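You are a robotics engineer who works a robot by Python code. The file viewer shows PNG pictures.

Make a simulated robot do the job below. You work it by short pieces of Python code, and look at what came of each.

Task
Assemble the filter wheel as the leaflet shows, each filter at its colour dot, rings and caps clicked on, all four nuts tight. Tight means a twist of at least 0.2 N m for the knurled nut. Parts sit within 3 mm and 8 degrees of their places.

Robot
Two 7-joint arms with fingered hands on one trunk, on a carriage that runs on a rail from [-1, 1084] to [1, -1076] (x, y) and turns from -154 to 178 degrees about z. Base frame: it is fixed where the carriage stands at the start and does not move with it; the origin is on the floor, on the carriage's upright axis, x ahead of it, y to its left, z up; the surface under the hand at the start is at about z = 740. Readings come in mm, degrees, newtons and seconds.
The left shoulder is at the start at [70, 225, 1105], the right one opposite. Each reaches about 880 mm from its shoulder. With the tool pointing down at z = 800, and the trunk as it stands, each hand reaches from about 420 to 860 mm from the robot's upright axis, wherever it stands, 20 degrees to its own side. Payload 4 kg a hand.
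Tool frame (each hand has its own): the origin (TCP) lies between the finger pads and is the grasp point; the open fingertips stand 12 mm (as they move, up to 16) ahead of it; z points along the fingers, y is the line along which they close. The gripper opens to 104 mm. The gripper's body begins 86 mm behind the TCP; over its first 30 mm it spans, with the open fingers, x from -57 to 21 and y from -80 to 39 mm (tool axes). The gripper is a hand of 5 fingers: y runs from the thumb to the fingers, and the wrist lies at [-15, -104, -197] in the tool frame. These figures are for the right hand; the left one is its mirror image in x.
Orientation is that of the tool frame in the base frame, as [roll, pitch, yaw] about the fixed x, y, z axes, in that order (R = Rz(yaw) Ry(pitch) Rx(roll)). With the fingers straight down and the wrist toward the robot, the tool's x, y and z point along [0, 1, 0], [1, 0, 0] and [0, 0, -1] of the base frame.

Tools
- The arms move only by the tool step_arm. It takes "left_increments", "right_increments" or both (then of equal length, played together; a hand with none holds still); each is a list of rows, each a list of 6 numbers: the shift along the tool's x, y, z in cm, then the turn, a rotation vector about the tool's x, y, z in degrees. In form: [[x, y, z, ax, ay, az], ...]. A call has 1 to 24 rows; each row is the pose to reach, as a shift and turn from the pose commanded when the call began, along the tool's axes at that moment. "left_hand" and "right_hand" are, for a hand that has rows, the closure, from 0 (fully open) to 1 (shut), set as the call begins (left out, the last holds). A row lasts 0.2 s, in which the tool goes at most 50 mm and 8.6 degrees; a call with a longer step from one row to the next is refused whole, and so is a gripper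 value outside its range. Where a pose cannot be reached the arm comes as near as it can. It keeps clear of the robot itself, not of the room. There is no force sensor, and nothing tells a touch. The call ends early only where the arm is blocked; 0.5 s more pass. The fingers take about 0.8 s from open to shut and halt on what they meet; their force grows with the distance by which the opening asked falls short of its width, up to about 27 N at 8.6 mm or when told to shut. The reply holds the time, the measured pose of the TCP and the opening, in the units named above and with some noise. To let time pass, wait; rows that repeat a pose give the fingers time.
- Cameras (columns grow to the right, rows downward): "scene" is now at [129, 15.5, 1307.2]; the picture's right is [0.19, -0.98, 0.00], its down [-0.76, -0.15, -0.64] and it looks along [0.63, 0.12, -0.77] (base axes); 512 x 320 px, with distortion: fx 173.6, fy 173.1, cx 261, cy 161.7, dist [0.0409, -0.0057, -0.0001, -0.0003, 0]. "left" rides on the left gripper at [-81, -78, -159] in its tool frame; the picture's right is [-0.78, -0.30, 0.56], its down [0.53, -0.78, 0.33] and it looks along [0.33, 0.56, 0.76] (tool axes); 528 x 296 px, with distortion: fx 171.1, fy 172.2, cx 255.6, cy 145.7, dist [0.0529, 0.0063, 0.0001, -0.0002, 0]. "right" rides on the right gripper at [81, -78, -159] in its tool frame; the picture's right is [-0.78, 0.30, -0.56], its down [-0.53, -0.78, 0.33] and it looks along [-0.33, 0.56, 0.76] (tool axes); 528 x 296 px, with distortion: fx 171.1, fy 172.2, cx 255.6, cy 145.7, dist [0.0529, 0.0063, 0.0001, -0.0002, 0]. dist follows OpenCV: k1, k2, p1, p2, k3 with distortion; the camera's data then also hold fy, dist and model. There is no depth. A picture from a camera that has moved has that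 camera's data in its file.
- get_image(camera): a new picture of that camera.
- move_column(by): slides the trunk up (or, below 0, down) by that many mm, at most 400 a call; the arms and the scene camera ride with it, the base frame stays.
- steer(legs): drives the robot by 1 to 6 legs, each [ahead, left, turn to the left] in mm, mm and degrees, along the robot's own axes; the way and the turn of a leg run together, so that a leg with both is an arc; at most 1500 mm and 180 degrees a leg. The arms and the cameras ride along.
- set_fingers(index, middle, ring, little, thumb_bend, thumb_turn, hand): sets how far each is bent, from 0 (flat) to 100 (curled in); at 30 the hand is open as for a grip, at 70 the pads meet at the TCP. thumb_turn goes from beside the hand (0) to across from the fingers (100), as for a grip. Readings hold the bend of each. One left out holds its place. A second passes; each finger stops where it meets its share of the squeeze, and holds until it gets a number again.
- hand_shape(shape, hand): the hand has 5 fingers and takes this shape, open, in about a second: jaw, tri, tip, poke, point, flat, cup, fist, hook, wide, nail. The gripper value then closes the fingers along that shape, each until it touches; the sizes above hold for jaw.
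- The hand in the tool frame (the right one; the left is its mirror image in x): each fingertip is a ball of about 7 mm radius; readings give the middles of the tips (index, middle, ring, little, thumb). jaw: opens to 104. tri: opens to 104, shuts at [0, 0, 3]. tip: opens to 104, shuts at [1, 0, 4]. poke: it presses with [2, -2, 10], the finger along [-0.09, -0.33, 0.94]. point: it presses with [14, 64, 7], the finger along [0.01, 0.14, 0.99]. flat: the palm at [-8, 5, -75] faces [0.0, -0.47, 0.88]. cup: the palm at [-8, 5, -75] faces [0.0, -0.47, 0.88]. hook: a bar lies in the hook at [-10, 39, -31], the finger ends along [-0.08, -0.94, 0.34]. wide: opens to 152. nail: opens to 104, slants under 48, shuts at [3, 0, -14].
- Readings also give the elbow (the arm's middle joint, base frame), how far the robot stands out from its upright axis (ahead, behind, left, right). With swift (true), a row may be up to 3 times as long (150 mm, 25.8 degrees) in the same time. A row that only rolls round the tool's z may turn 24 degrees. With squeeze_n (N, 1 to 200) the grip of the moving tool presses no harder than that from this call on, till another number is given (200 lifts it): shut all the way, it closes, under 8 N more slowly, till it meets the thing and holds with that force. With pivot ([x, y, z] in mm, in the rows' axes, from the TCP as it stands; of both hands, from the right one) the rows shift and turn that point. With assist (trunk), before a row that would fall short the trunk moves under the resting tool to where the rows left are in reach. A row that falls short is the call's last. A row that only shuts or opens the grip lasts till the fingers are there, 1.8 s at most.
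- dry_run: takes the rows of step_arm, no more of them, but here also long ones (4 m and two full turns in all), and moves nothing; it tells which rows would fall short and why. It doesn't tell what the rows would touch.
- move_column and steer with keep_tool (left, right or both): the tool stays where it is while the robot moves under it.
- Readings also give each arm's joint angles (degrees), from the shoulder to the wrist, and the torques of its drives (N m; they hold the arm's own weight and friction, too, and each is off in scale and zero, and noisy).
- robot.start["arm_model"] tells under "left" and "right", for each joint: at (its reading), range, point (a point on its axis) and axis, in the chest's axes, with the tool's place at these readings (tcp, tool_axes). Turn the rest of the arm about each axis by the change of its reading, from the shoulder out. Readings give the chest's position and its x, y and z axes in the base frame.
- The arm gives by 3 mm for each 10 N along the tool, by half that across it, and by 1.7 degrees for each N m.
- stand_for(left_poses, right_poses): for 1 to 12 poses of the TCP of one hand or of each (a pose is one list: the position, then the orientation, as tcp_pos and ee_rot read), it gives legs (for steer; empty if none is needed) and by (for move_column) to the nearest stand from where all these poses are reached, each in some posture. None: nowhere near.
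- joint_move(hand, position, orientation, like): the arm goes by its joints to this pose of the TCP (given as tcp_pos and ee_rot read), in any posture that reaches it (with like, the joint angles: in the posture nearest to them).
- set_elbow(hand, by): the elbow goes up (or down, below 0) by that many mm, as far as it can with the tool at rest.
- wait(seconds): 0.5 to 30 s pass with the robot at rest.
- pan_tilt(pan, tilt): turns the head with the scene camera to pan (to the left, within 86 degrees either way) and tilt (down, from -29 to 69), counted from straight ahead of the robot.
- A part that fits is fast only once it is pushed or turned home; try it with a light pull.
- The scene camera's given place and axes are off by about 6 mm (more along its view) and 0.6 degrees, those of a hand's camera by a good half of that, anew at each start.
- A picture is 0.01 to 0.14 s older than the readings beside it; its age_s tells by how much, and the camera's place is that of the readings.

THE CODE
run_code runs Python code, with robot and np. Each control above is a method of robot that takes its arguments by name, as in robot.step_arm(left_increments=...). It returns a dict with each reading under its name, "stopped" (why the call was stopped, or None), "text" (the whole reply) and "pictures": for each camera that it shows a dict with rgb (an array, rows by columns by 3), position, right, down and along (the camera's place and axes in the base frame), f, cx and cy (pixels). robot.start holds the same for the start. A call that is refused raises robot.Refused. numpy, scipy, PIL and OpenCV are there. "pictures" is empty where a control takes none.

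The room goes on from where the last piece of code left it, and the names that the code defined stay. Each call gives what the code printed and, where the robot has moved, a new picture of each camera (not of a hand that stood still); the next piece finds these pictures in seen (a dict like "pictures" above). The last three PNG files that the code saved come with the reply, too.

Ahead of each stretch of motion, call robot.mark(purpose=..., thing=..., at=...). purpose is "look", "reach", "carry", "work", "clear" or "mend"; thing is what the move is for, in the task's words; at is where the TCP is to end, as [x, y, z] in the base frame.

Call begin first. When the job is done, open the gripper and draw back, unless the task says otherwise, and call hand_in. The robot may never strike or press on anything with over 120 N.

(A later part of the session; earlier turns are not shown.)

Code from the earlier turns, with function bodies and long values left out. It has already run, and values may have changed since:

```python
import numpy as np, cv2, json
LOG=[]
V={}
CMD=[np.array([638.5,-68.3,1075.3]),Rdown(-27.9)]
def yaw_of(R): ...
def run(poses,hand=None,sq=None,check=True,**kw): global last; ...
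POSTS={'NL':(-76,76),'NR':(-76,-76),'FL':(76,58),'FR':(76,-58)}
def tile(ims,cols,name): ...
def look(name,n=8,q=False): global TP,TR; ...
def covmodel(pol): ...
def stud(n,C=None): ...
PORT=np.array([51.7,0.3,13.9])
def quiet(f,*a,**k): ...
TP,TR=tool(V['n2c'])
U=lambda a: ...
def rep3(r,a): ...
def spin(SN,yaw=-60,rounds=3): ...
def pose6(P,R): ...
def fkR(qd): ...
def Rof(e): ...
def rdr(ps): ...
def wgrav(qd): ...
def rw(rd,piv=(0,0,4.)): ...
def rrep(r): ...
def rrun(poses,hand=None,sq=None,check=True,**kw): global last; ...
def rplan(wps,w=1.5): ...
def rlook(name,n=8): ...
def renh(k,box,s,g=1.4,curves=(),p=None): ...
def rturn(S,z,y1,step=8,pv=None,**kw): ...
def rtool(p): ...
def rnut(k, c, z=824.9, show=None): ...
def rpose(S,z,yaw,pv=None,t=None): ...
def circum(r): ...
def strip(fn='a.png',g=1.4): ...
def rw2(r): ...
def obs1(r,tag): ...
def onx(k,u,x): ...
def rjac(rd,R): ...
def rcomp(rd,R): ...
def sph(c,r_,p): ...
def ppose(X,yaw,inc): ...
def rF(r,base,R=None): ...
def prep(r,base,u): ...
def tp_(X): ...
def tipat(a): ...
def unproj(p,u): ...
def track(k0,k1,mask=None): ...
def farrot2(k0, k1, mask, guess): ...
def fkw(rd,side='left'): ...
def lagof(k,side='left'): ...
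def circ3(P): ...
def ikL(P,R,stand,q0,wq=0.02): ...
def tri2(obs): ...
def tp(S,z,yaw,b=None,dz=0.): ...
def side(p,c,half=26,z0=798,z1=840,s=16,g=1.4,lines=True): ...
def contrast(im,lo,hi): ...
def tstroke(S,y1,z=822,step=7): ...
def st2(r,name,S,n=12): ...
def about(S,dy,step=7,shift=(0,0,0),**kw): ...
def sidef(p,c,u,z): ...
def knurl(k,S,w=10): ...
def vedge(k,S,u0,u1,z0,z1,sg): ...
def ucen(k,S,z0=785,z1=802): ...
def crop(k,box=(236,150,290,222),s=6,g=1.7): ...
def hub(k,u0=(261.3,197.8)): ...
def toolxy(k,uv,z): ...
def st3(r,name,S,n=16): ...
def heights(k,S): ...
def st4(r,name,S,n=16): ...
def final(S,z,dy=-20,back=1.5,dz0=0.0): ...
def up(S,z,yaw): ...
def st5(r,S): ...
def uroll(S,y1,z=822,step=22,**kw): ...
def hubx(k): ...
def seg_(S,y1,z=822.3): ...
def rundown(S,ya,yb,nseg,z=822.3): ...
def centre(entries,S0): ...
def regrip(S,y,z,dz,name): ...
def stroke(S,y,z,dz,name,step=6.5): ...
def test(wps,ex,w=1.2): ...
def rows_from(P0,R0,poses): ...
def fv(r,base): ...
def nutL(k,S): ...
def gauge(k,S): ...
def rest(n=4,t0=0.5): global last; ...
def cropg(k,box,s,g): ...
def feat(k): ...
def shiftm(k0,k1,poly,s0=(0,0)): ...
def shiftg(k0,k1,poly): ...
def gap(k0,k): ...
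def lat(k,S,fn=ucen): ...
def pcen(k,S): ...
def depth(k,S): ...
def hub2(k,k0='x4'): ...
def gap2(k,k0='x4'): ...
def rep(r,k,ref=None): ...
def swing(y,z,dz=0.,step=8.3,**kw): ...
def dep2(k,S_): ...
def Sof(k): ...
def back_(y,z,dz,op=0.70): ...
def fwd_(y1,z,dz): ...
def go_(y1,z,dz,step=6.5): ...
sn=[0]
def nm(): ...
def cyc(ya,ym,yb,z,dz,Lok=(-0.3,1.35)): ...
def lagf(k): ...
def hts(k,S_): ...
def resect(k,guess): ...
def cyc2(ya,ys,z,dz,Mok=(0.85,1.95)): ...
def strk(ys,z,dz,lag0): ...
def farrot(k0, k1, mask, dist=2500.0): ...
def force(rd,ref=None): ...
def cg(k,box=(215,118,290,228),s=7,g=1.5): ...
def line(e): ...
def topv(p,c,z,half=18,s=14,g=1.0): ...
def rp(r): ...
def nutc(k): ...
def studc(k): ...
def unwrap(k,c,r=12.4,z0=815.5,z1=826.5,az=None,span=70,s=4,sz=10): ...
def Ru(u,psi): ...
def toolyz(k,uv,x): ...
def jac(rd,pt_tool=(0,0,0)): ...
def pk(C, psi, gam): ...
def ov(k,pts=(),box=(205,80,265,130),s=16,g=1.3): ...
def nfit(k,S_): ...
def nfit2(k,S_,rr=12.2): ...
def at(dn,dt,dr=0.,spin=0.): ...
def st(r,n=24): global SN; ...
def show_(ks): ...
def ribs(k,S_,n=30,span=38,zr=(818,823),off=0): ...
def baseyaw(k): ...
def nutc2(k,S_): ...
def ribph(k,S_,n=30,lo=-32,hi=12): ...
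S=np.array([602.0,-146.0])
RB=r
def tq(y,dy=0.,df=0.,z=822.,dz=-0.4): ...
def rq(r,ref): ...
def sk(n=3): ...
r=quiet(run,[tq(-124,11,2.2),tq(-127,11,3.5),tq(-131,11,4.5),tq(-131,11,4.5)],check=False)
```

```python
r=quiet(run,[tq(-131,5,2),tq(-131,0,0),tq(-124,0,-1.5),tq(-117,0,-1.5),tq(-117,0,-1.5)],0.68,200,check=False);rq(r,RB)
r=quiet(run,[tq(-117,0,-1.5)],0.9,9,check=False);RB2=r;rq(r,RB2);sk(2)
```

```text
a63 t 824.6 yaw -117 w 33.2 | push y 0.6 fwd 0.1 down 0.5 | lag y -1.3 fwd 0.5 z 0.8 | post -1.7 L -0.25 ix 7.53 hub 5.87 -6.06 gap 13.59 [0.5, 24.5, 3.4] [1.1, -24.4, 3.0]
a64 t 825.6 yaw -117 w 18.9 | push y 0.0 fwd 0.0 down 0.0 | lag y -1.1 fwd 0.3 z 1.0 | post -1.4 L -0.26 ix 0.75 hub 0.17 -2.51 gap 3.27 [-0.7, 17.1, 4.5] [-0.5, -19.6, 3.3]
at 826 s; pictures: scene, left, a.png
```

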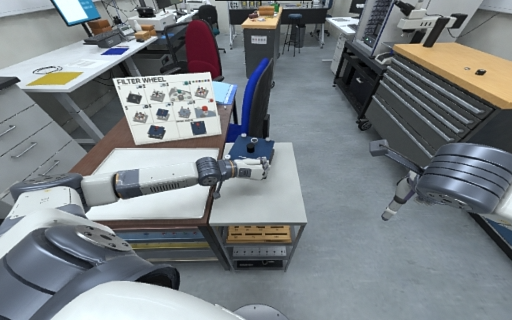

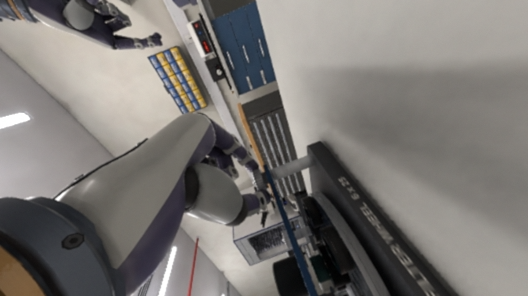

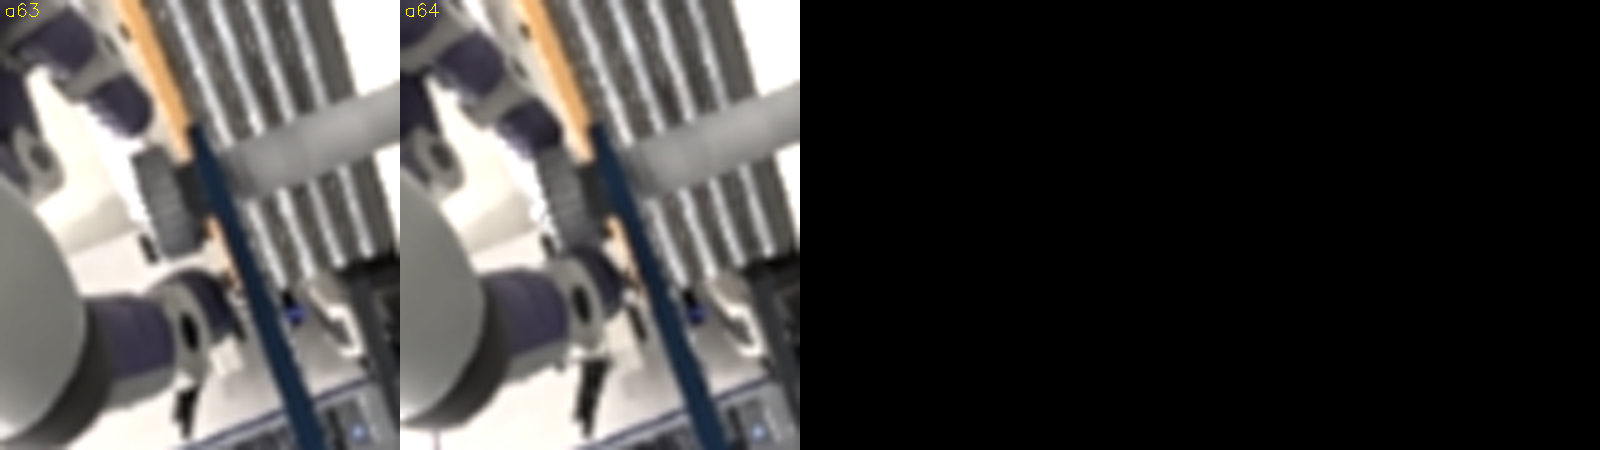

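```python
r=quiet(run,[tq(-117,0,-1.5),tq(-117,3,-1.5),tq(-117,7,-1.5),tq(-118,11,-1.5),tq(-120,11,-1.5),tq(-123,11,-1.5),tq(-123,11,-1.5)],1.0,200,check=False);rq(r,RB);sk(2)
```

```text
a65 t 827.6 yaw -123 w 14.8 | push y 4.4 fwd -0.1 down -0.8 | lag y -3.7 fwd -0.9 z -0.6 | post 2.4 L -5.44 ix -3.52 hub 0.31 -2.05 gap -1.48 [-0.7, 9.4, 3.3] [-0.1, -19.8, 2.2]
at 828 s; pictures: scene, left, a.png
```

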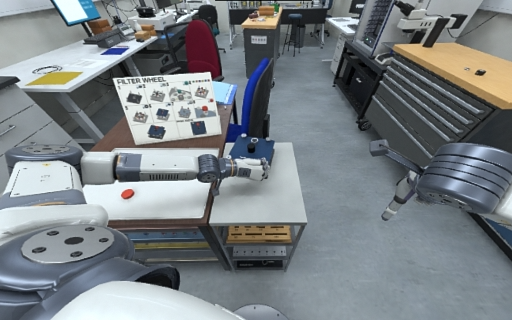

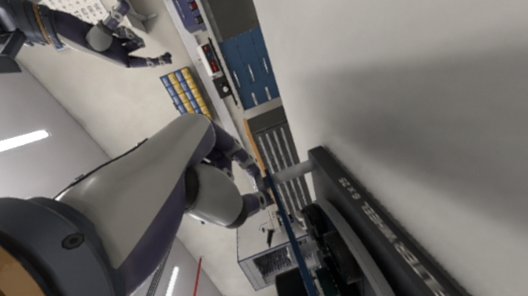

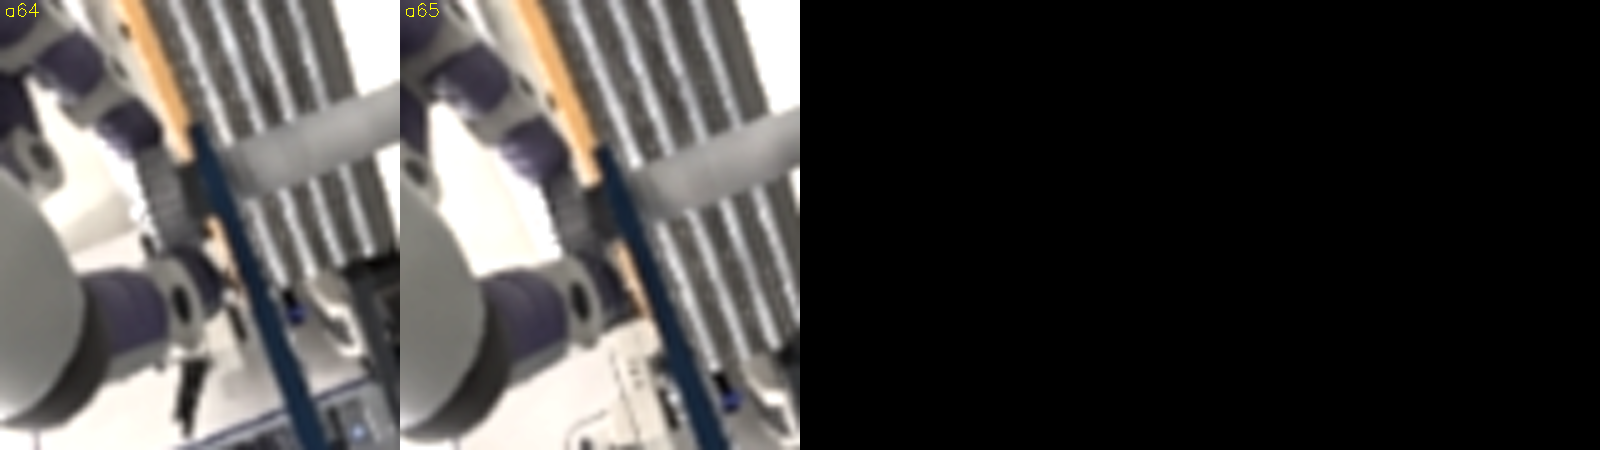

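```python
import inspect
print(len(LOG)); print(LOG[-1]['r'].keys()); print(LOG[-1]['r']['text'])
for i,l in enumerate(LOG):
    r=l['r'];c=l['cmd']
    if r['time_s']<380: continue
    ft=np.array(r['left_fingertips']);R_=c[1]
    tilt=np.degrees(np.arccos(-R_[2,2]))
    if tilt<30 and r['left_gripper_width']<28 and c[0][2]<830 and c[0][2]>815:
        print(i,'t%.0f'%r['time_s'],c[0].round(0),'yaw %.0f tilt %.0f w %.1f'%(yaw_of(R_),tilt,r['left_gripper_width']),ft[0].round(0),ft[1].round(0),ft[4].round(0))
```

```text
430
dict_keys(['stopped', 'text', 'time_s', 'left_tcp_pos', 'left_ee_rot', 'left_gripper_width', 'left_shape', 'left_bend', 'left_fingertips', 'left_joint angles', 'left_joint torques', 'left_elbow', 'right_tcp_pos', 'right_ee_rot', 'right_gripper_width', 'right_shape', 'right_bend', 'right_fingertips', 'right_joint angles', 'right_joint torques', 'right_elbow', "left joints allow a turn about the tool's z of", 'trunk travel left (down, up)', 'robot x, y, heading', 'stands out', 'chest position', 'chest axes', 'head pan, tilt'])
time_s: 827.6
left_tcp_pos: [593.8, -149.5, 823.0]
left_ee_rot: [-179.8, -67.8, -32.7]
left_gripper_width: 14.8
left_shape: tip
left_bend: [69.0, 100.0, 100.0, 100.0, 61.0, 100.0]
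left_fingertips: [[-0.7, 9.4, 3.3], [9.5, -2.2, -58.9], [24.6, -4.3, -65.9], [36.7, -5.2, -70.6], [-0.1, -19.8, 2.2]]
left_joint angles: [43.0, 74.4, -74.8, 114.2, 56.6, 4.5, -67.8]
left_joint torques: [9.26, 3.75, 9.18, 3.59, -0.19, 1.89, 0.22]
left_elbow: [385.5, 303.4, 1038.5]
right_tcp_pos: [366.2, -466.6, 940.8]
right_ee_rot: [-179.9, 0.0, 41.9]
right_gripper_width: 104.1
right_shape: tri
right_bend: [30.0, 30.0, 95.0, 96.0, 30.0, 97.0]
right_fingertips: [[9.0, 59.4, 4.0], [-8.9, 59.1, 4.5], [-25.7, -7.5, -54.4], [-36.2, -9.4, -62.2], [0.7, -58.9, 2.7]]
right_joint angles: [84.6, 41.6, -80.0, 126.3, -126.4, 104.8, -82.9]
right_joint torques: [14.55, 2.07, 6.63, 0.08, -0.55, 0.16, 0.05]
right_elbow: [94.6, -653.9, 1093.2]
left joints allow a turn about the tool's z of: [210.0, -250.0]
trunk travel left (down, up): [-613.0, 327.0]
robot x, y, heading: [0.3, -114.0, -27.8]
stands out: [667.0, 773.0, 1308.0, 1107.0]
chest position: [0.0, -108.8, 1116.2]
chest axes: [[0.8841, -0.4672, 0.0006], [0.4672, 0.8841, -0.0008], [-0.0001, 0.001, 1.0]]
head pan, tilt: [28.0, 46.0]
216 t401 [ 751. -175.  827.] yaw 62 tilt 0 w 17.6 [-8. 15.  3.] [ 9. 13.  4.] [  2. -18.   3.]
218 t412 [ 764. -165.  826.] yaw -60 tilt 19 w 0.0 [-2. -0.  3.] [  9.  -4. -47.] [ -6.  -4. -41.]
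219 t417 [ 766. -166.  827.] yaw -60 tilt 19 w 0.0 [-3. -3.  2.] [  9.  -4. -47.] [ -6.  -4. -40.]
225 t433 [789. -68. 826.] yaw 62 tilt 0 w 17.5 [-9. 14.  4.] [ 9. 15.  4.] [  0. -18.   3.]
227 t443 [803. -58. 827.] yaw -60 tilt 19 w 0.0 [-3. -4.  0.] [  9.  -4. -47.] [ -6.  -3. -41.]
228 t449 [803. -58. 827.] yaw -60 tilt 19 w 0.0 [-2. -1.  3.] [  9.  -4. -47.] [ -6.  -3. -41.]
237 t471 [ 602. -146.  826.] yaw 62 tilt 0 w 15.8 [-8. 14.  4.] [ 9. 16.  3.] [  1. -17.   3.]
239 t482 [ 619. -141.  827.] yaw -80 tilt 19 w 0.0 [-2.  4.  3.] [  8.  -4. -47.] [ -6.  -4. -40.]
240 t487 [ 619. -141.  827.] yaw -80 tilt 19 w 0.0 [-2.  2.  3.] [  8.  -4. -47.] [ -6.  -4. -40.]
273 t590 [784. -64. 825.] yaw 62 tilt 0 w 21.5 [-1. 17.  3.] [  8.  -4. -54.] [ -0. -16.   3.]
274 t592 [785. -65. 825.] yaw -14 tilt 0 w 20.9 [-0. 16.  3.] [  8.  -2. -60.] [ -2. -17.   2.]
275 t593 [784. -66. 826.] yaw -90 tilt 0 w 21.0 [ 1. 16.  2.] [  8.  -2. -60.] [ -1. -18.   3.]
278 t598 [784. -64. 826.] yaw 62 tilt 0 w 21.6 [ 1. 17.  4.] [  9.  -4. -52.] [  1. -17.   2.]
279 t599 [785. -65. 826.] yaw -14 tilt 0 w 21.2 [ 1. 17.  4.] [ 10.  -2. -59.] [ -1. -17.   3.]
280 t600 [784. -66. 826.] yaw -90 tilt 0 w 21.5 [ 1. 17.  4.] [ 10.  -2. -59.] [ -1. -17.   3.]
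283 t605 [784. -64. 826.] yaw 62 tilt 0 w 22.9 [-0. 16.  4.] [  8.  -3. -53.] [ -1. -17.   2.]
284 t606 [785. -65. 826.] yaw -14 tilt 0 w 21.4 [-0. 16.  4.] [  8.  -3. -59.] [ -1. -18.   2.]
285 t608 [784. -66. 826.] yaw -90 tilt 0 w 22.8 [ 0. 16.  3.] [  8.  -3. -59.] [ -4. -18.   3.]
301 t632 [ 753. -174.  826.] yaw 62 tilt 0 w 23.6 [-1. 16.  3.] [  8.  -4. -54.] [  1. -19.   3.]
302 t635 [ 752. -176.  826.] yaw -100 tilt 0 w 22.5 [-0. 16.  4.] [  8.  -2. -59.] [  1. -18.   1.]
305 t639 [ 753. -174.  826.] yaw 62 tilt 0 w 20.9 [-2. 16.  4.] [  7.  -5. -52.] [  0. -18.   3.]
306 t641 [ 752. -176.  826.] yaw -100 tilt 0 w 20.1 [-2. 16.  4.] [  8.  -2. -59.] [  1. -18.   2.]
309 t646 [ 753. -174.  826.] yaw 62 tilt 0 w 23.8 [-1. 17.  2.] [  8.  -5. -53.] [  1. -19.   2.]
310 t648 [ 753. -175.  825.] yaw -19 tilt 0 w 23.2 [-1. 17.  2.] [  8.  -3. -58.] [ -1. -18.   2.]
311 t649 [ 752. -176.  825.] yaw -100 tilt 0 w 21.6 [-0. 17.  4.] [  8.  -2. -59.] [  0. -17.   3.]
314 t654 [ 752. -174.  826.] yaw 62 tilt 0 w 24.1 [-0. 16.  3.] [  9.  -3. -54.] [ -0. -20.   2.]
315 t656 [ 753. -175.  825.] yaw -19 tilt 0 w 22.4 [ 0. 16.  4.] [  9.  -1. -59.] [ -2. -18.   2.]
316 t657 [ 753. -175.  825.] yaw -50 tilt 0 w 22.6 [ 0. 16.  4.] [  9.  -1. -59.] [ -2. -18.   2.]
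317 t658 [ 753. -175.  825.] yaw -50 tilt 0 w 27.3 [-0. 19.  4.] [  9.  -1. -59.] [ -2. -20.   2.]
318 t658 [ 753. -175.  827.] yaw -22 tilt 0 w 26.5 [-0. 19.  4.] [  9.  -1. -59.] [ -2. -20.   2.]
319 t659 [ 753. -175.  827.] yaw -22 tilt 0 w 23.4 [-3. 16.  4.] [  9.  -4. -48.] [ -0. -18.   2.]
402 t787 [ 604. -146.  825.] yaw -35 tilt 0 w 22.5 [-1. 14.  3.] [  8.  -5. -52.] [ -0. -19.   3.]
403 t788 [ 604. -146.  825.] yaw -50 tilt 0 w 22.1 [ 0. 15.  4.] [  8.  -3. -58.] [ -2. -20.   2.]
404 t788 [ 604. -147.  825.] yaw -56 tilt 0 w 21.0 [-1. 15.  4.] [  7.  -3. -59.] [ -2. -19.   4.]
405 t789 [ 604. -147.  825.] yaw -62 tilt 0 w 21.8 [-1. 15.  2.] [  7.  -3. -59.] [  0. -20.   2.]
406 t790 [ 603. -147.  825.] yaw -68 tilt 0 w 22.7 [-1. 15.  2.] [  7.  -3. -59.] [  2. -21.   2.]
code480:6: RuntimeWarning: invalid value encountered in arccos
  tilt=np.degrees(np.arccos(-R_[2,2]))
408 t791 [ 603. -147.  825.] yaw -80 tilt 0 w 23.0 [-1. 15.  2.] [  7.  -3. -59.] [  2. -19.   2.]
409 t792 [ 603. -147.  825.] yaw -86 tilt 0 w 22.7 [-1. 15.  2.] [  7.  -3. -59.] [  1. -20.   3.]
410 t792 [ 603. -147.  825.] yaw -92 tilt 0 w 22.8 [-0. 16.  3.] [  7.  -3. -59.] [  1. -20.   3.]
411 t793 [ 603. -147.  825.] yaw -98 tilt 0 w 22.8 [-2. 15.  3.] [  7.  -3. -59.] [ -0. -19.   2.]
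412 t794 [ 603. -147.  825.] yaw -104 tilt 0 w 22.8 [-2. 15.  3.] [  7.  -3. -59.] [ -2. -19.   3.]
at 828 s; pictures: none, as the robot has not moved
```

```python
for i,l in enumerate(LOG):
    r=l['r'];c=l['cmd']
    if i<320: continue
    ft=np.array(r['left_fingertips']);R_=c[1]
    tilt=np.degrees(np.arccos(min(1,-R_[2,2])))
    if tilt>30 and r['left_gripper_width']<30:
        print(i,'t%.0f'%r['time_s'],c[0].round(0),'yaw %.0f tilt %.0f w %.1f'%(yaw_of(R_),tilt,r['left_gripper_width']),ft[0].round(1),ft[4].round(1),r['left_bend'])
from PIL import Image
Image.fromarray(np.uint8(np.clip(V['a65']['rgb'],0,255))).resize((1584,888),Image.LANCZOS).save('a.png')
sk(4)
import os;os.rename('a.png','b.png')
Image.fromarray(np.uint8(np.clip(V['a65']['rgb'],0,255))).resize((1584,888),Image.LANCZOS).save('a.png')
```

```text
323 t665 [ 754. -179.  824.] yaw -11 tilt 66 w 22.8 [ 0.5 15.   4. ] [ -0.4 -18.6   2.7] [63.0, 97.0, 99.0, 100.0, 60.0, 100.0]
324 t666 [ 754. -179.  815.] yaw -11 tilt 66 w 22.4 [ 0.6 15.3  3.5] [  2.3 -19.3   2.5] [64.0, 100.0, 100.0, 100.0, 60.0, 100.0]
325 t666 [ 754. -179.  827.] yaw -11 tilt 66 w 22.2 [-0.8 15.   3. ] [ -2.9 -20.5   2.7] [64.0, 100.0, 100.0, 100.0, 61.0, 100.0]
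326 t668 [ 752. -181.  824.] yaw -11 tilt 66 w 27.0 [-0.7 17.6  3.9] [ -2.  -21.9   3.6] [61.0, 100.0, 100.0, 100.0, 59.0, 100.0]
327 t669 [ 752. -181.  824.] yaw -11 tilt 66 w 18.2 [ 0.6 16.6  3.7] [ -1.  -16.2   2.9] [63.0, 97.0, 99.0, 100.0, 62.0, 100.0]
328 t670 [ 752. -181.  813.] yaw -11 tilt 66 w 17.8 [ 0.6 16.6  3.7] [  3.3 -16.3   1.8] [63.0, 100.0, 100.0, 100.0, 62.0, 100.0]
329 t676 [ 751. -184.  848.] yaw -11 tilt 66 w 0.0 [-2.5  3.   3.5] [-4.  -4.7  2.1] [70.0, 98.0, 100.0, 100.0, 72.0, 100.0]
333 t680 [ 751. -173.  822.] yaw -36 tilt 66 w 14.7 [ 0.6 14.7  3.8] [ -0.5 -16.2   1.8] [63.0, 97.0, 99.0, 99.0, 63.0, 100.0]
336 t684 [ 754. -171.  822.] yaw -36 tilt 66 w 16.3 [-1.2 13.   2.8] [ -0.5 -13.1   2.2] [68.0, 97.0, 99.0, 100.0, 63.0, 100.0]
339 t687 [ 758. -167.  823.] yaw -36 tilt 66 w 19.7 [-1.5 14.1  3.9] [ -0.3 -17.9   2.7] [64.0, 96.0, 98.0, 99.0, 62.0, 100.0]
340 t688 [ 758. -167.  823.] yaw -36 tilt 66 w 14.7 [-0.8 10.2  3.2] [  1.3 -11.6   1.5] [69.0, 100.0, 100.0, 100.0, 64.0, 100.0]
343 t692 [ 756. -170.  823.] yaw -10 tilt 66 w 19.6 [-0.7 15.9  3.8] [ -0.2 -17.6   3.4] [63.0, 96.0, 98.0, 99.0, 62.0, 100.0]
344 t694 [ 755. -171.  823.] yaw -30 tilt 66 w 16.8 [-1.3 15.1  3.6] [  0.8 -16.1   2. ] [64.0, 100.0, 100.0, 100.0, 62.0, 100.0]
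347 t697 [ 756. -173.  823.] yaw -10 tilt 66 w 20.8 [-1.4 15.3  3.9] [  0.3 -19.    3.3] [63.0, 96.0, 98.0, 99.0, 61.0, 100.0]
348 t699 [ 754. -172.  823.] yaw -28 tilt 66 w 17.3 [-1.4 15.3  3.9] [  0.5 -16.6   2.9] [64.0, 100.0, 100.0, 100.0, 62.0, 100.0]
349 t700 [ 753. -171.  823.] yaw -52 tilt 66 w 17.4 [-1.4 15.3  3.9] [  0.5 -16.6   2.9] [63.0, 100.0, 100.0, 100.0, 62.0, 100.0]
351 t705 [ 754. -172.  823.] yaw -30 tilt 66 w 18.0 [-0.1 14.3  2.8] [ -0.2 -15.8   2. ] [64.0, 100.0, 100.0, 100.0, 61.0, 100.0]
353 t708 [ 756. -173.  823.] yaw -10 tilt 66 w 24.0 [-1.5 16.4  2.5] [ -0.4 -18.2   2.5] [63.0, 97.0, 99.0, 100.0, 62.0, 100.0]
354 t709 [ 754. -172.  823.] yaw -30 tilt 66 w 18.6 [-1.5 16.4  2.5] [ -0.9 -16.5   2.1] [64.0, 100.0, 100.0, 100.0, 62.0, 100.0]
355 t710 [ 753. -171.  823.] yaw -52 tilt 66 w 18.7 [-1.5 16.4  2.5] [ -1.3 -16.3   2.3] [63.0, 100.0, 100.0, 100.0, 62.0, 100.0]
357 t714 [ 756. -173.  823.] yaw -10 tilt 66 w 23.0 [-0.9 15.9  4.7] [ -0.4 -19.3   2.8] [63.0, 94.0, 96.0, 98.0, 60.0, 100.0]
358 t715 [ 754. -172.  823.] yaw -30 tilt 66 w 18.0 [-1.8 15.4  4.2] [ -0.2 -16.7   1.6] [64.0, 100.0, 100.0, 100.0, 61.0, 100.0]
359 t716 [ 753. -171.  823.] yaw -52 tilt 66 w 17.9 [-1.8 15.4  4.2] [ -0.2 -16.7   1.6] [63.0, 100.0, 100.0, 100.0, 61.0, 100.0]
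361 t720 [ 756. -173.  823.] yaw -10 tilt 66 w 19.9 [ 0.3 16.1  4.7] [ -0.1 -19.8   2.9] [62.0, 96.0, 98.0, 99.0, 61.0, 100.0]
362 t721 [ 754. -172.  823.] yaw -30 tilt 66 w 15.3 [-1.8 15.2  3.9] [ -1.1 -16.7   3. ] [63.0, 100.0, 100.0, 100.0, 62.0, 100.0]
363 t722 [ 753. -171.  823.] yaw -44 tilt 66 w 15.2 [-1.8 15.2  3.9] [ -0.7 -16.7   2.4] [63.0, 100.0, 100.0, 100.0, 62.0, 100.0]
365 t725 [ 756. -172.  823.] yaw -10 tilt 66 w 17.2 [-0.2 17.   4.3] [  0.1 -18.7   4. ] [62.0, 97.0, 99.0, 100.0, 64.0, 100.0]
366 t728 [ 754. -172.  823.] yaw -30 tilt 66 w 14.2 [-0.7 15.6  4.1] [ -0.1 -15.9   2.6] [63.0, 100.0, 100.0, 100.0, 64.0, 100.0]
367 t729 [ 753. -171.  823.] yaw -52 tilt 66 w 14.1 [-0.7 15.6  4.1] [ -0.1 -15.9   2.6] [62.0, 100.0, 100.0, 100.0, 64.0, 100.0]
369 t732 [ 756. -173.  823.] yaw -10 tilt 66 w 21.5 [-0.8 14.8  4.2] [ -0.1 -18.6   2.5] [64.0, 96.0, 98.0, 99.0, 61.0, 100.0]
370 t734 [ 754. -172.  823.] yaw -30 tilt 66 w 17.3 [ 0.5 14.8  3.3] [ -0.1 -16.2   2.3] [63.0, 100.0, 100.0, 100.0, 62.0, 100.0]
371 t735 [ 753. -171.  823.] yaw -52 tilt 66 w 17.1 [-0.3 16.4  4.1] [ -1.3 -16.8   1.8] [62.0, 100.0, 100.0, 100.0, 62.0, 100.0]
372 t737 [ 756. -173.  823.] yaw -10 tilt 66 w 29.7 [ 0.  22.9  3.3] [ -0.5 -23.7   1.8] [57.0, 93.0, 95.0, 96.0, 59.0, 100.0]
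373 t738 [ 756. -173.  823.] yaw -10 tilt 66 w 19.9 [-0.2 16.5  4.6] [  0.  -18.4   3.1] [63.0, 97.0, 99.0, 100.0, 62.0, 100.0]
374 t740 [ 754. -172.  823.] yaw -30 tilt 66 w 16.5 [-0.8 16.   4.5] [ -2.7 -15.7   2.1] [62.0, 100.0, 100.0, 100.0, 62.0, 100.0]
375 t741 [ 753. -171.  823.] yaw -42 tilt 66 w 16.7 [-1.2 14.1  4. ] [ -0.6 -16.7   3.7] [64.0, 100.0, 100.0, 100.0, 62.0, 100.0]
377 t744 [ 756. -173.  823.] yaw -12 tilt 66 w 19.5 [ 0.4 15.8  3.9] [ -0.3 -19.5   2.6] [63.0, 96.0, 98.0, 100.0, 62.0, 100.0]
378 t746 [ 754. -172.  823.] yaw -32 tilt 66 w 14.9 [-1.2  9.6  2.9] [ -2.9 -11.8   0.8] [69.0, 100.0, 100.0, 100.0, 64.0, 100.0]
382 t752 [ 603. -150.  823.] yaw -52 tilt 68 w 17.1 [-1.6 15.7  4.8] [ -0.4 -17.8   3.2] [62.0, 97.0, 99.0, 100.0, 62.0, 100.0]
383 t754 [ 602. -149.  823.] yaw -97 tilt 68 w 16.3 [-0.8 14.9  5.1] [ -0.4 -17.8   3.2] [62.0, 100.0, 100.0, 100.0, 62.0, 100.0]
384 t756 [ 603. -147.  823.] yaw -140 tilt 68 w 17.5 [-0.8 15.5  4.3] [ -0.3 -18.    3.3] [62.0, 100.0, 100.0, 100.0, 62.0, 100.0]
386 t761 [ 602. -151.  823.] yaw -54 tilt 68 w 22.4 [-0.7 16.4  3.4] [ -0.7 -17.9   2. ] [62.0, 96.0, 98.0, 100.0, 61.0, 100.0]
387 t762 [ 602. -150.  823.] yaw -74 tilt 68 w 17.9 [-0.2 15.   3.5] [  0.1 -17.2   2.7] [64.0, 100.0, 100.0, 100.0, 62.0, 100.0]
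388 t763 [ 602. -149.  823.] yaw -96 tilt 68 w 18.0 [-0.2 15.   3.5] [  0.1 -17.2   2.7] [64.0, 100.0, 100.0, 100.0, 62.0, 100.0]
389 t764 [ 602. -148.  823.] yaw -118 tilt 68 w 18.0 [-0.2 15.   3.5] [ -0.5 -17.3   2.5] [64.0, 100.0, 100.0, 100.0, 62.0, 100.0]
390 t765 [ 603. -147.  823.] yaw -140 tilt 68 w 18.0 [-0.2 15.   3.5] [ -0.5 -17.3   2.5] [64.0, 100.0, 100.0, 100.0, 62.0, 100.0]
392 t770 [ 603. -151.  822.] yaw -54 tilt 68 w 24.1 [ 0.5 15.8  3.8] [ -0.6 -17.6   1.4] [63.0, 96.0, 98.0, 99.0, 61.0, 100.0]
393 t772 [ 602. -150.  822.] yaw -80 tilt 68 w 18.7 [ 0.5 15.8  3.8] [ -0.5 -16.9   1.9] [63.0, 100.0, 100.0, 100.0, 61.0, 100.0]
394 t773 [ 602. -148.  822.] yaw -110 tilt 68 w 18.3 [-0.3 15.2  2.7] [ -1.7 -15.7   1.3] [64.0, 100.0, 100.0, 100.0, 61.0, 100.0]
396 t776 [ 604. -149.  822.] yaw -96 tilt 68 w 17.9 [ 0.3 15.8  4.8] [ -0.1 -19.    2.3] [63.0, 98.0, 100.0, 100.0, 62.0, 100.0]
397 t778 [ 604. -149.  823.] yaw -112 tilt 68 w 14.7 [-0.9 14.2  4. ] [ -0.1 -16.8   2.2] [64.0, 100.0, 100.0, 100.0, 62.0, 100.0]
398 t779 [ 603. -147.  823.] yaw -131 tilt 68 w 12.5 [-0.5 10.4  4.1] [  0.7 -13.7   1.3] [67.0, 100.0, 100.0, 100.0, 63.0, 100.0]
423 t819 [ 600. -144.  823.] yaw -122 tilt 68 w 18.3 [-0.7 16.   4.5] [ -0.2 -18.3   2.8] [62.0, 97.0, 99.0, 100.0, 62.0, 100.0]
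424 t821 [ 596. -150.  823.] yaw -122 tilt 68 w 17.2 [-0.9 14.2  2.5] [ -0.2 -18.3   2.8] [65.0, 100.0, 100.0, 100.0, 62.0, 100.0]
425 t821 [ 595. -154.  823.] yaw -122 tilt 68 w 17.2 [-0.1 10.8  3.1] [ -0.1 -20.2   3.3] [68.0, 100.0, 100.0, 100.0, 62.0, 100.0]
426 t823 [ 596. -155.  823.] yaw -131 tilt 68 w 16.9 [-1.1  9.8  1.6] [ -0.1 -19.4   3. ] [70.0, 100.0, 100.0, 100.0, 62.0, 100.0]
428 t826 [ 598. -144.  823.] yaw -117 tilt 68 w 18.9 [-0.7 17.1  4.5] [ -0.5 -19.6   3.3] [61.0, 93.0, 95.0, 96.0, 62.0, 100.0]
429 t828 [ 592. -153.  823.] yaw -123 tilt 68 w 14.8 [-0.7  9.4  3.3] [ -0.1 -19.8   2.2] [69.0, 100.0, 100.0, 100.0, 61.0, 100.0]
at 828 s; pictures: b.png, a.png
```

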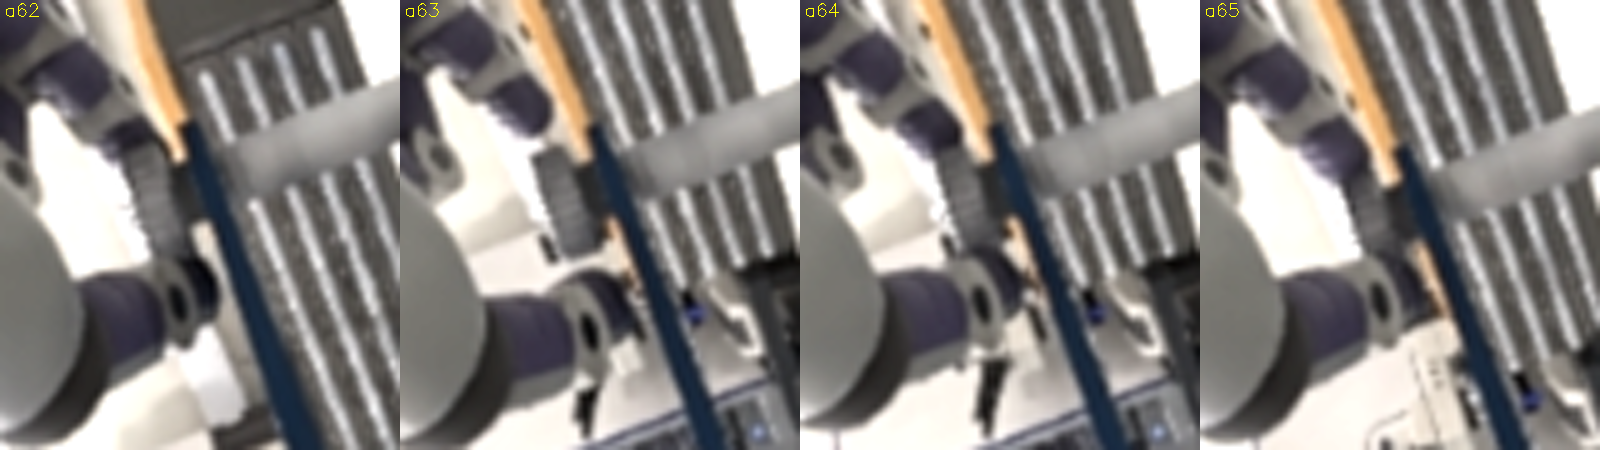

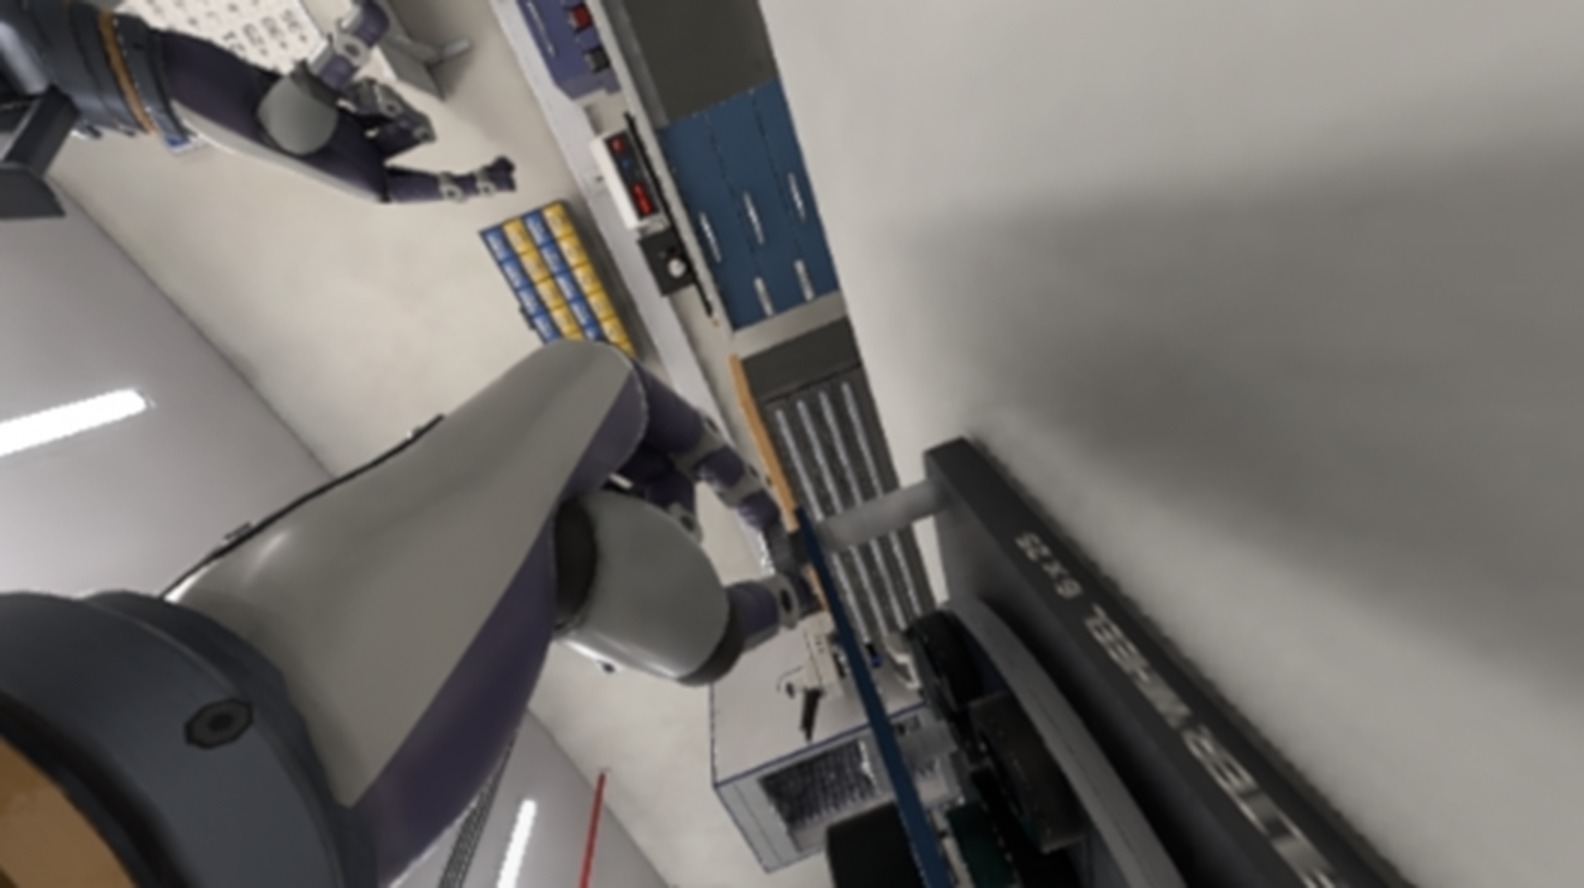

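```python
for a,bs in [(322,[323,324,325,326,327,328,329]),(422,[423,424,425,426,427]),(427,[428,429])]:
    ref=LOG[a]['r']
    for b in bs:
        r=LOG[b]['r'];c=LOG[b]['cmd'];F,res=force(r,ref);Fw=c[1]@F;y=yaw_of(c[1]);ft=np.array(r['left_fingertips'])
        print(b,'t%.1f'%r['time_s'],'Ftool',F.round(1),'Fz %.1f'%Fw[2],'lag',(np.array(r['left_tcp_pos'])-c[0]).round(1),ft[0],ft[4],res.round(2))
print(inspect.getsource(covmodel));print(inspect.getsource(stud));print(POSTS,PORT)
print([k for k in V if k[0] in 'xyzw'])
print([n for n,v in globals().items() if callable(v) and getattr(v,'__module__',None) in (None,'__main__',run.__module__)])
```

```text
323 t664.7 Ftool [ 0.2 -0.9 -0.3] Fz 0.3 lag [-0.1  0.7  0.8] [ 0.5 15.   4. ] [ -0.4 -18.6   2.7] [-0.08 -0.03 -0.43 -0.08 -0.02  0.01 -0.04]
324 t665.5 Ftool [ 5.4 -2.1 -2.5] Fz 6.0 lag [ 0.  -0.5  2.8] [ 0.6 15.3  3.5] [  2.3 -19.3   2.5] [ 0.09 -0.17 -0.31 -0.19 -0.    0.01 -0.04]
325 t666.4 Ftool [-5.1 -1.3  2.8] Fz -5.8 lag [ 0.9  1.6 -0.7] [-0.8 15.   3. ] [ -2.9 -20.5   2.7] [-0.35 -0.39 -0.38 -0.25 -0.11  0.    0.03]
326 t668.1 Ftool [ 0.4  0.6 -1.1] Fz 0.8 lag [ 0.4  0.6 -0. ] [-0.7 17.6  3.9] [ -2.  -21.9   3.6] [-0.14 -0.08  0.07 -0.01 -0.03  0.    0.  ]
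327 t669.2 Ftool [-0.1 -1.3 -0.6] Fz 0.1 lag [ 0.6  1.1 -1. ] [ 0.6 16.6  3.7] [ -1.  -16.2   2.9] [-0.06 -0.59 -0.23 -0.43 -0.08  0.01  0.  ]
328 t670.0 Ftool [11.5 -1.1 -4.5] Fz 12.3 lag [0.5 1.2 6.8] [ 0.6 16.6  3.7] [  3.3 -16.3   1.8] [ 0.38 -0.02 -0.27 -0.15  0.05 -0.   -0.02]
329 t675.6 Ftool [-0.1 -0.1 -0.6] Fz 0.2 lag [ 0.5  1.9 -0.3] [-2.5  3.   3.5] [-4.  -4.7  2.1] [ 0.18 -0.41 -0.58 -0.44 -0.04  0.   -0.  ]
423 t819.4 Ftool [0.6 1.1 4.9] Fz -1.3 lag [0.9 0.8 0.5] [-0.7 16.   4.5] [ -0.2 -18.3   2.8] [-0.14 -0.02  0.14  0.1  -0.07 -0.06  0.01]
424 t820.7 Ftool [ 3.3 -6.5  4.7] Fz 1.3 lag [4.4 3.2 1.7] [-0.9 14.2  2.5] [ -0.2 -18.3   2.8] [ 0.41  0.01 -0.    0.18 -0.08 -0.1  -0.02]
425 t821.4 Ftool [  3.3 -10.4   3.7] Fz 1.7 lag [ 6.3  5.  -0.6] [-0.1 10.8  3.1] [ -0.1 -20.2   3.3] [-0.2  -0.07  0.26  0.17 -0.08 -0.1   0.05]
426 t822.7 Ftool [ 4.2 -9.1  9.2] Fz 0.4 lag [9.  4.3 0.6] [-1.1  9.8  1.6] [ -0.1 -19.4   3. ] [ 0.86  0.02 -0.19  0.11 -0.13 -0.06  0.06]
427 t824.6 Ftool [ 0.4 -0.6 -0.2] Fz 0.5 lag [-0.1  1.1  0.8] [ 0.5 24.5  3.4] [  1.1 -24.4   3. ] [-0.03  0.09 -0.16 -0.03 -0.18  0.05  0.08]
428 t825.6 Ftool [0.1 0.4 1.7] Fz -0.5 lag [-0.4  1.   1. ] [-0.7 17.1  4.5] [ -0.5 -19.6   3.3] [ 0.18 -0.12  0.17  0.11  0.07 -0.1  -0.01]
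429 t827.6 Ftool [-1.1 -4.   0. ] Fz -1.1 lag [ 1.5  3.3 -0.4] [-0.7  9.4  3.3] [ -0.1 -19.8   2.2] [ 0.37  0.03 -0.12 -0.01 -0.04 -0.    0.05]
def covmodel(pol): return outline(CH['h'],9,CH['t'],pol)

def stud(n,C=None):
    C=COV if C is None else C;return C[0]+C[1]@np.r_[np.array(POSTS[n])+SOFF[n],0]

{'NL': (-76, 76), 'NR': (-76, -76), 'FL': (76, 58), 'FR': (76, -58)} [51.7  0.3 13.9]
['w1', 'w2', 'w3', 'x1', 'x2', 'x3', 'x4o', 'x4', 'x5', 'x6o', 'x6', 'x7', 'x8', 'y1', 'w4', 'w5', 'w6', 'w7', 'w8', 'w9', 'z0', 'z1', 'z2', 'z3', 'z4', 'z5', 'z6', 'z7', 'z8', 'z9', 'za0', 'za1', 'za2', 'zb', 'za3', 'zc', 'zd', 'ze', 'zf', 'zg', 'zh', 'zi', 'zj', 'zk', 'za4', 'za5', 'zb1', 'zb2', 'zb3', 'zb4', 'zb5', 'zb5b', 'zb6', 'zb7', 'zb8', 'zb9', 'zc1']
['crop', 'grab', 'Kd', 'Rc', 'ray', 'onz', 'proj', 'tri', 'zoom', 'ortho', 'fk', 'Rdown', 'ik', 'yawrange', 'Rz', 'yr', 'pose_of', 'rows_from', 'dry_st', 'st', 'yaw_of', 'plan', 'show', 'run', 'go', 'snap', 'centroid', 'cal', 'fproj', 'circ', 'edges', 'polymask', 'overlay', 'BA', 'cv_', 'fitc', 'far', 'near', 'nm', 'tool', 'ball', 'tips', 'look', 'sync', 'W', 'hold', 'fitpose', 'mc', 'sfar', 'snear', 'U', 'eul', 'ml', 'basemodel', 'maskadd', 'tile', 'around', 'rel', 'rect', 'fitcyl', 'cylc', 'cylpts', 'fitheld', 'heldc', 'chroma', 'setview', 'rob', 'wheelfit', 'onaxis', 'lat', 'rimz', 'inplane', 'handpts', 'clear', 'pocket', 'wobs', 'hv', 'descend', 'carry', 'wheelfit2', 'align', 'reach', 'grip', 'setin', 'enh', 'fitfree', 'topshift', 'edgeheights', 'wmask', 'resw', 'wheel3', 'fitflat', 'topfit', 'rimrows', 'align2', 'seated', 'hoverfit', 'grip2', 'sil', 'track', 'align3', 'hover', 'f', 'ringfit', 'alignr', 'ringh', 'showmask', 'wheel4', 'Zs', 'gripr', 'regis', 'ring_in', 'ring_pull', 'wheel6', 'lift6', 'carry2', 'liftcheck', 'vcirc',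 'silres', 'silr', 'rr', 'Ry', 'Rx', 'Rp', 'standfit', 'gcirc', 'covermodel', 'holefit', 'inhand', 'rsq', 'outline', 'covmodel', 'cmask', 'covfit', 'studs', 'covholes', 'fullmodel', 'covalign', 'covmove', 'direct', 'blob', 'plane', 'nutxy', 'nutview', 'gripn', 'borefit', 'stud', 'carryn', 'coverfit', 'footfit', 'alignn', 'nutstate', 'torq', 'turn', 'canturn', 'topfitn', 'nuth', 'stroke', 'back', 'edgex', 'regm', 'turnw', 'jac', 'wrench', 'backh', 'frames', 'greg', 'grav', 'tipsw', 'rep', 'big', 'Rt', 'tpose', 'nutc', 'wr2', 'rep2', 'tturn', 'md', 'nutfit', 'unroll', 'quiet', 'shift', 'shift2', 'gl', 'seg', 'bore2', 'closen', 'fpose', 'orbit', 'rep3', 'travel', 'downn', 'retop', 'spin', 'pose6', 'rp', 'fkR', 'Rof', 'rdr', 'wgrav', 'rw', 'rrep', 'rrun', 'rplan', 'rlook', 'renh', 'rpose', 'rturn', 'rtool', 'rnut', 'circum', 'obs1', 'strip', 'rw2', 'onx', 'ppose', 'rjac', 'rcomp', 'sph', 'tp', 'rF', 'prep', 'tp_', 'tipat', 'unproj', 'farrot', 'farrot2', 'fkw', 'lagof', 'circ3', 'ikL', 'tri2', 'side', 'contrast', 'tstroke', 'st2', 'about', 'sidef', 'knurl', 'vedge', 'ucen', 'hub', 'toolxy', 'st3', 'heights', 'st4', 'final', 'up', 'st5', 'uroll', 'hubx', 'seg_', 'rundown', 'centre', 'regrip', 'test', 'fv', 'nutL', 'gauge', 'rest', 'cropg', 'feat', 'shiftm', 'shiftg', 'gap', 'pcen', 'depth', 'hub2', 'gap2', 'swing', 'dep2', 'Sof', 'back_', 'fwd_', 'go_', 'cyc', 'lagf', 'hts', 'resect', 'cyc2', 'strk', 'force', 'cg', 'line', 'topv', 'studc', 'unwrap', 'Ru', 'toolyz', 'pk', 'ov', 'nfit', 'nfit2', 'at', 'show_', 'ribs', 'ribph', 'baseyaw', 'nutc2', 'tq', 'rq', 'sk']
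at 828 s; pictures: none, as the robot has not moved
```

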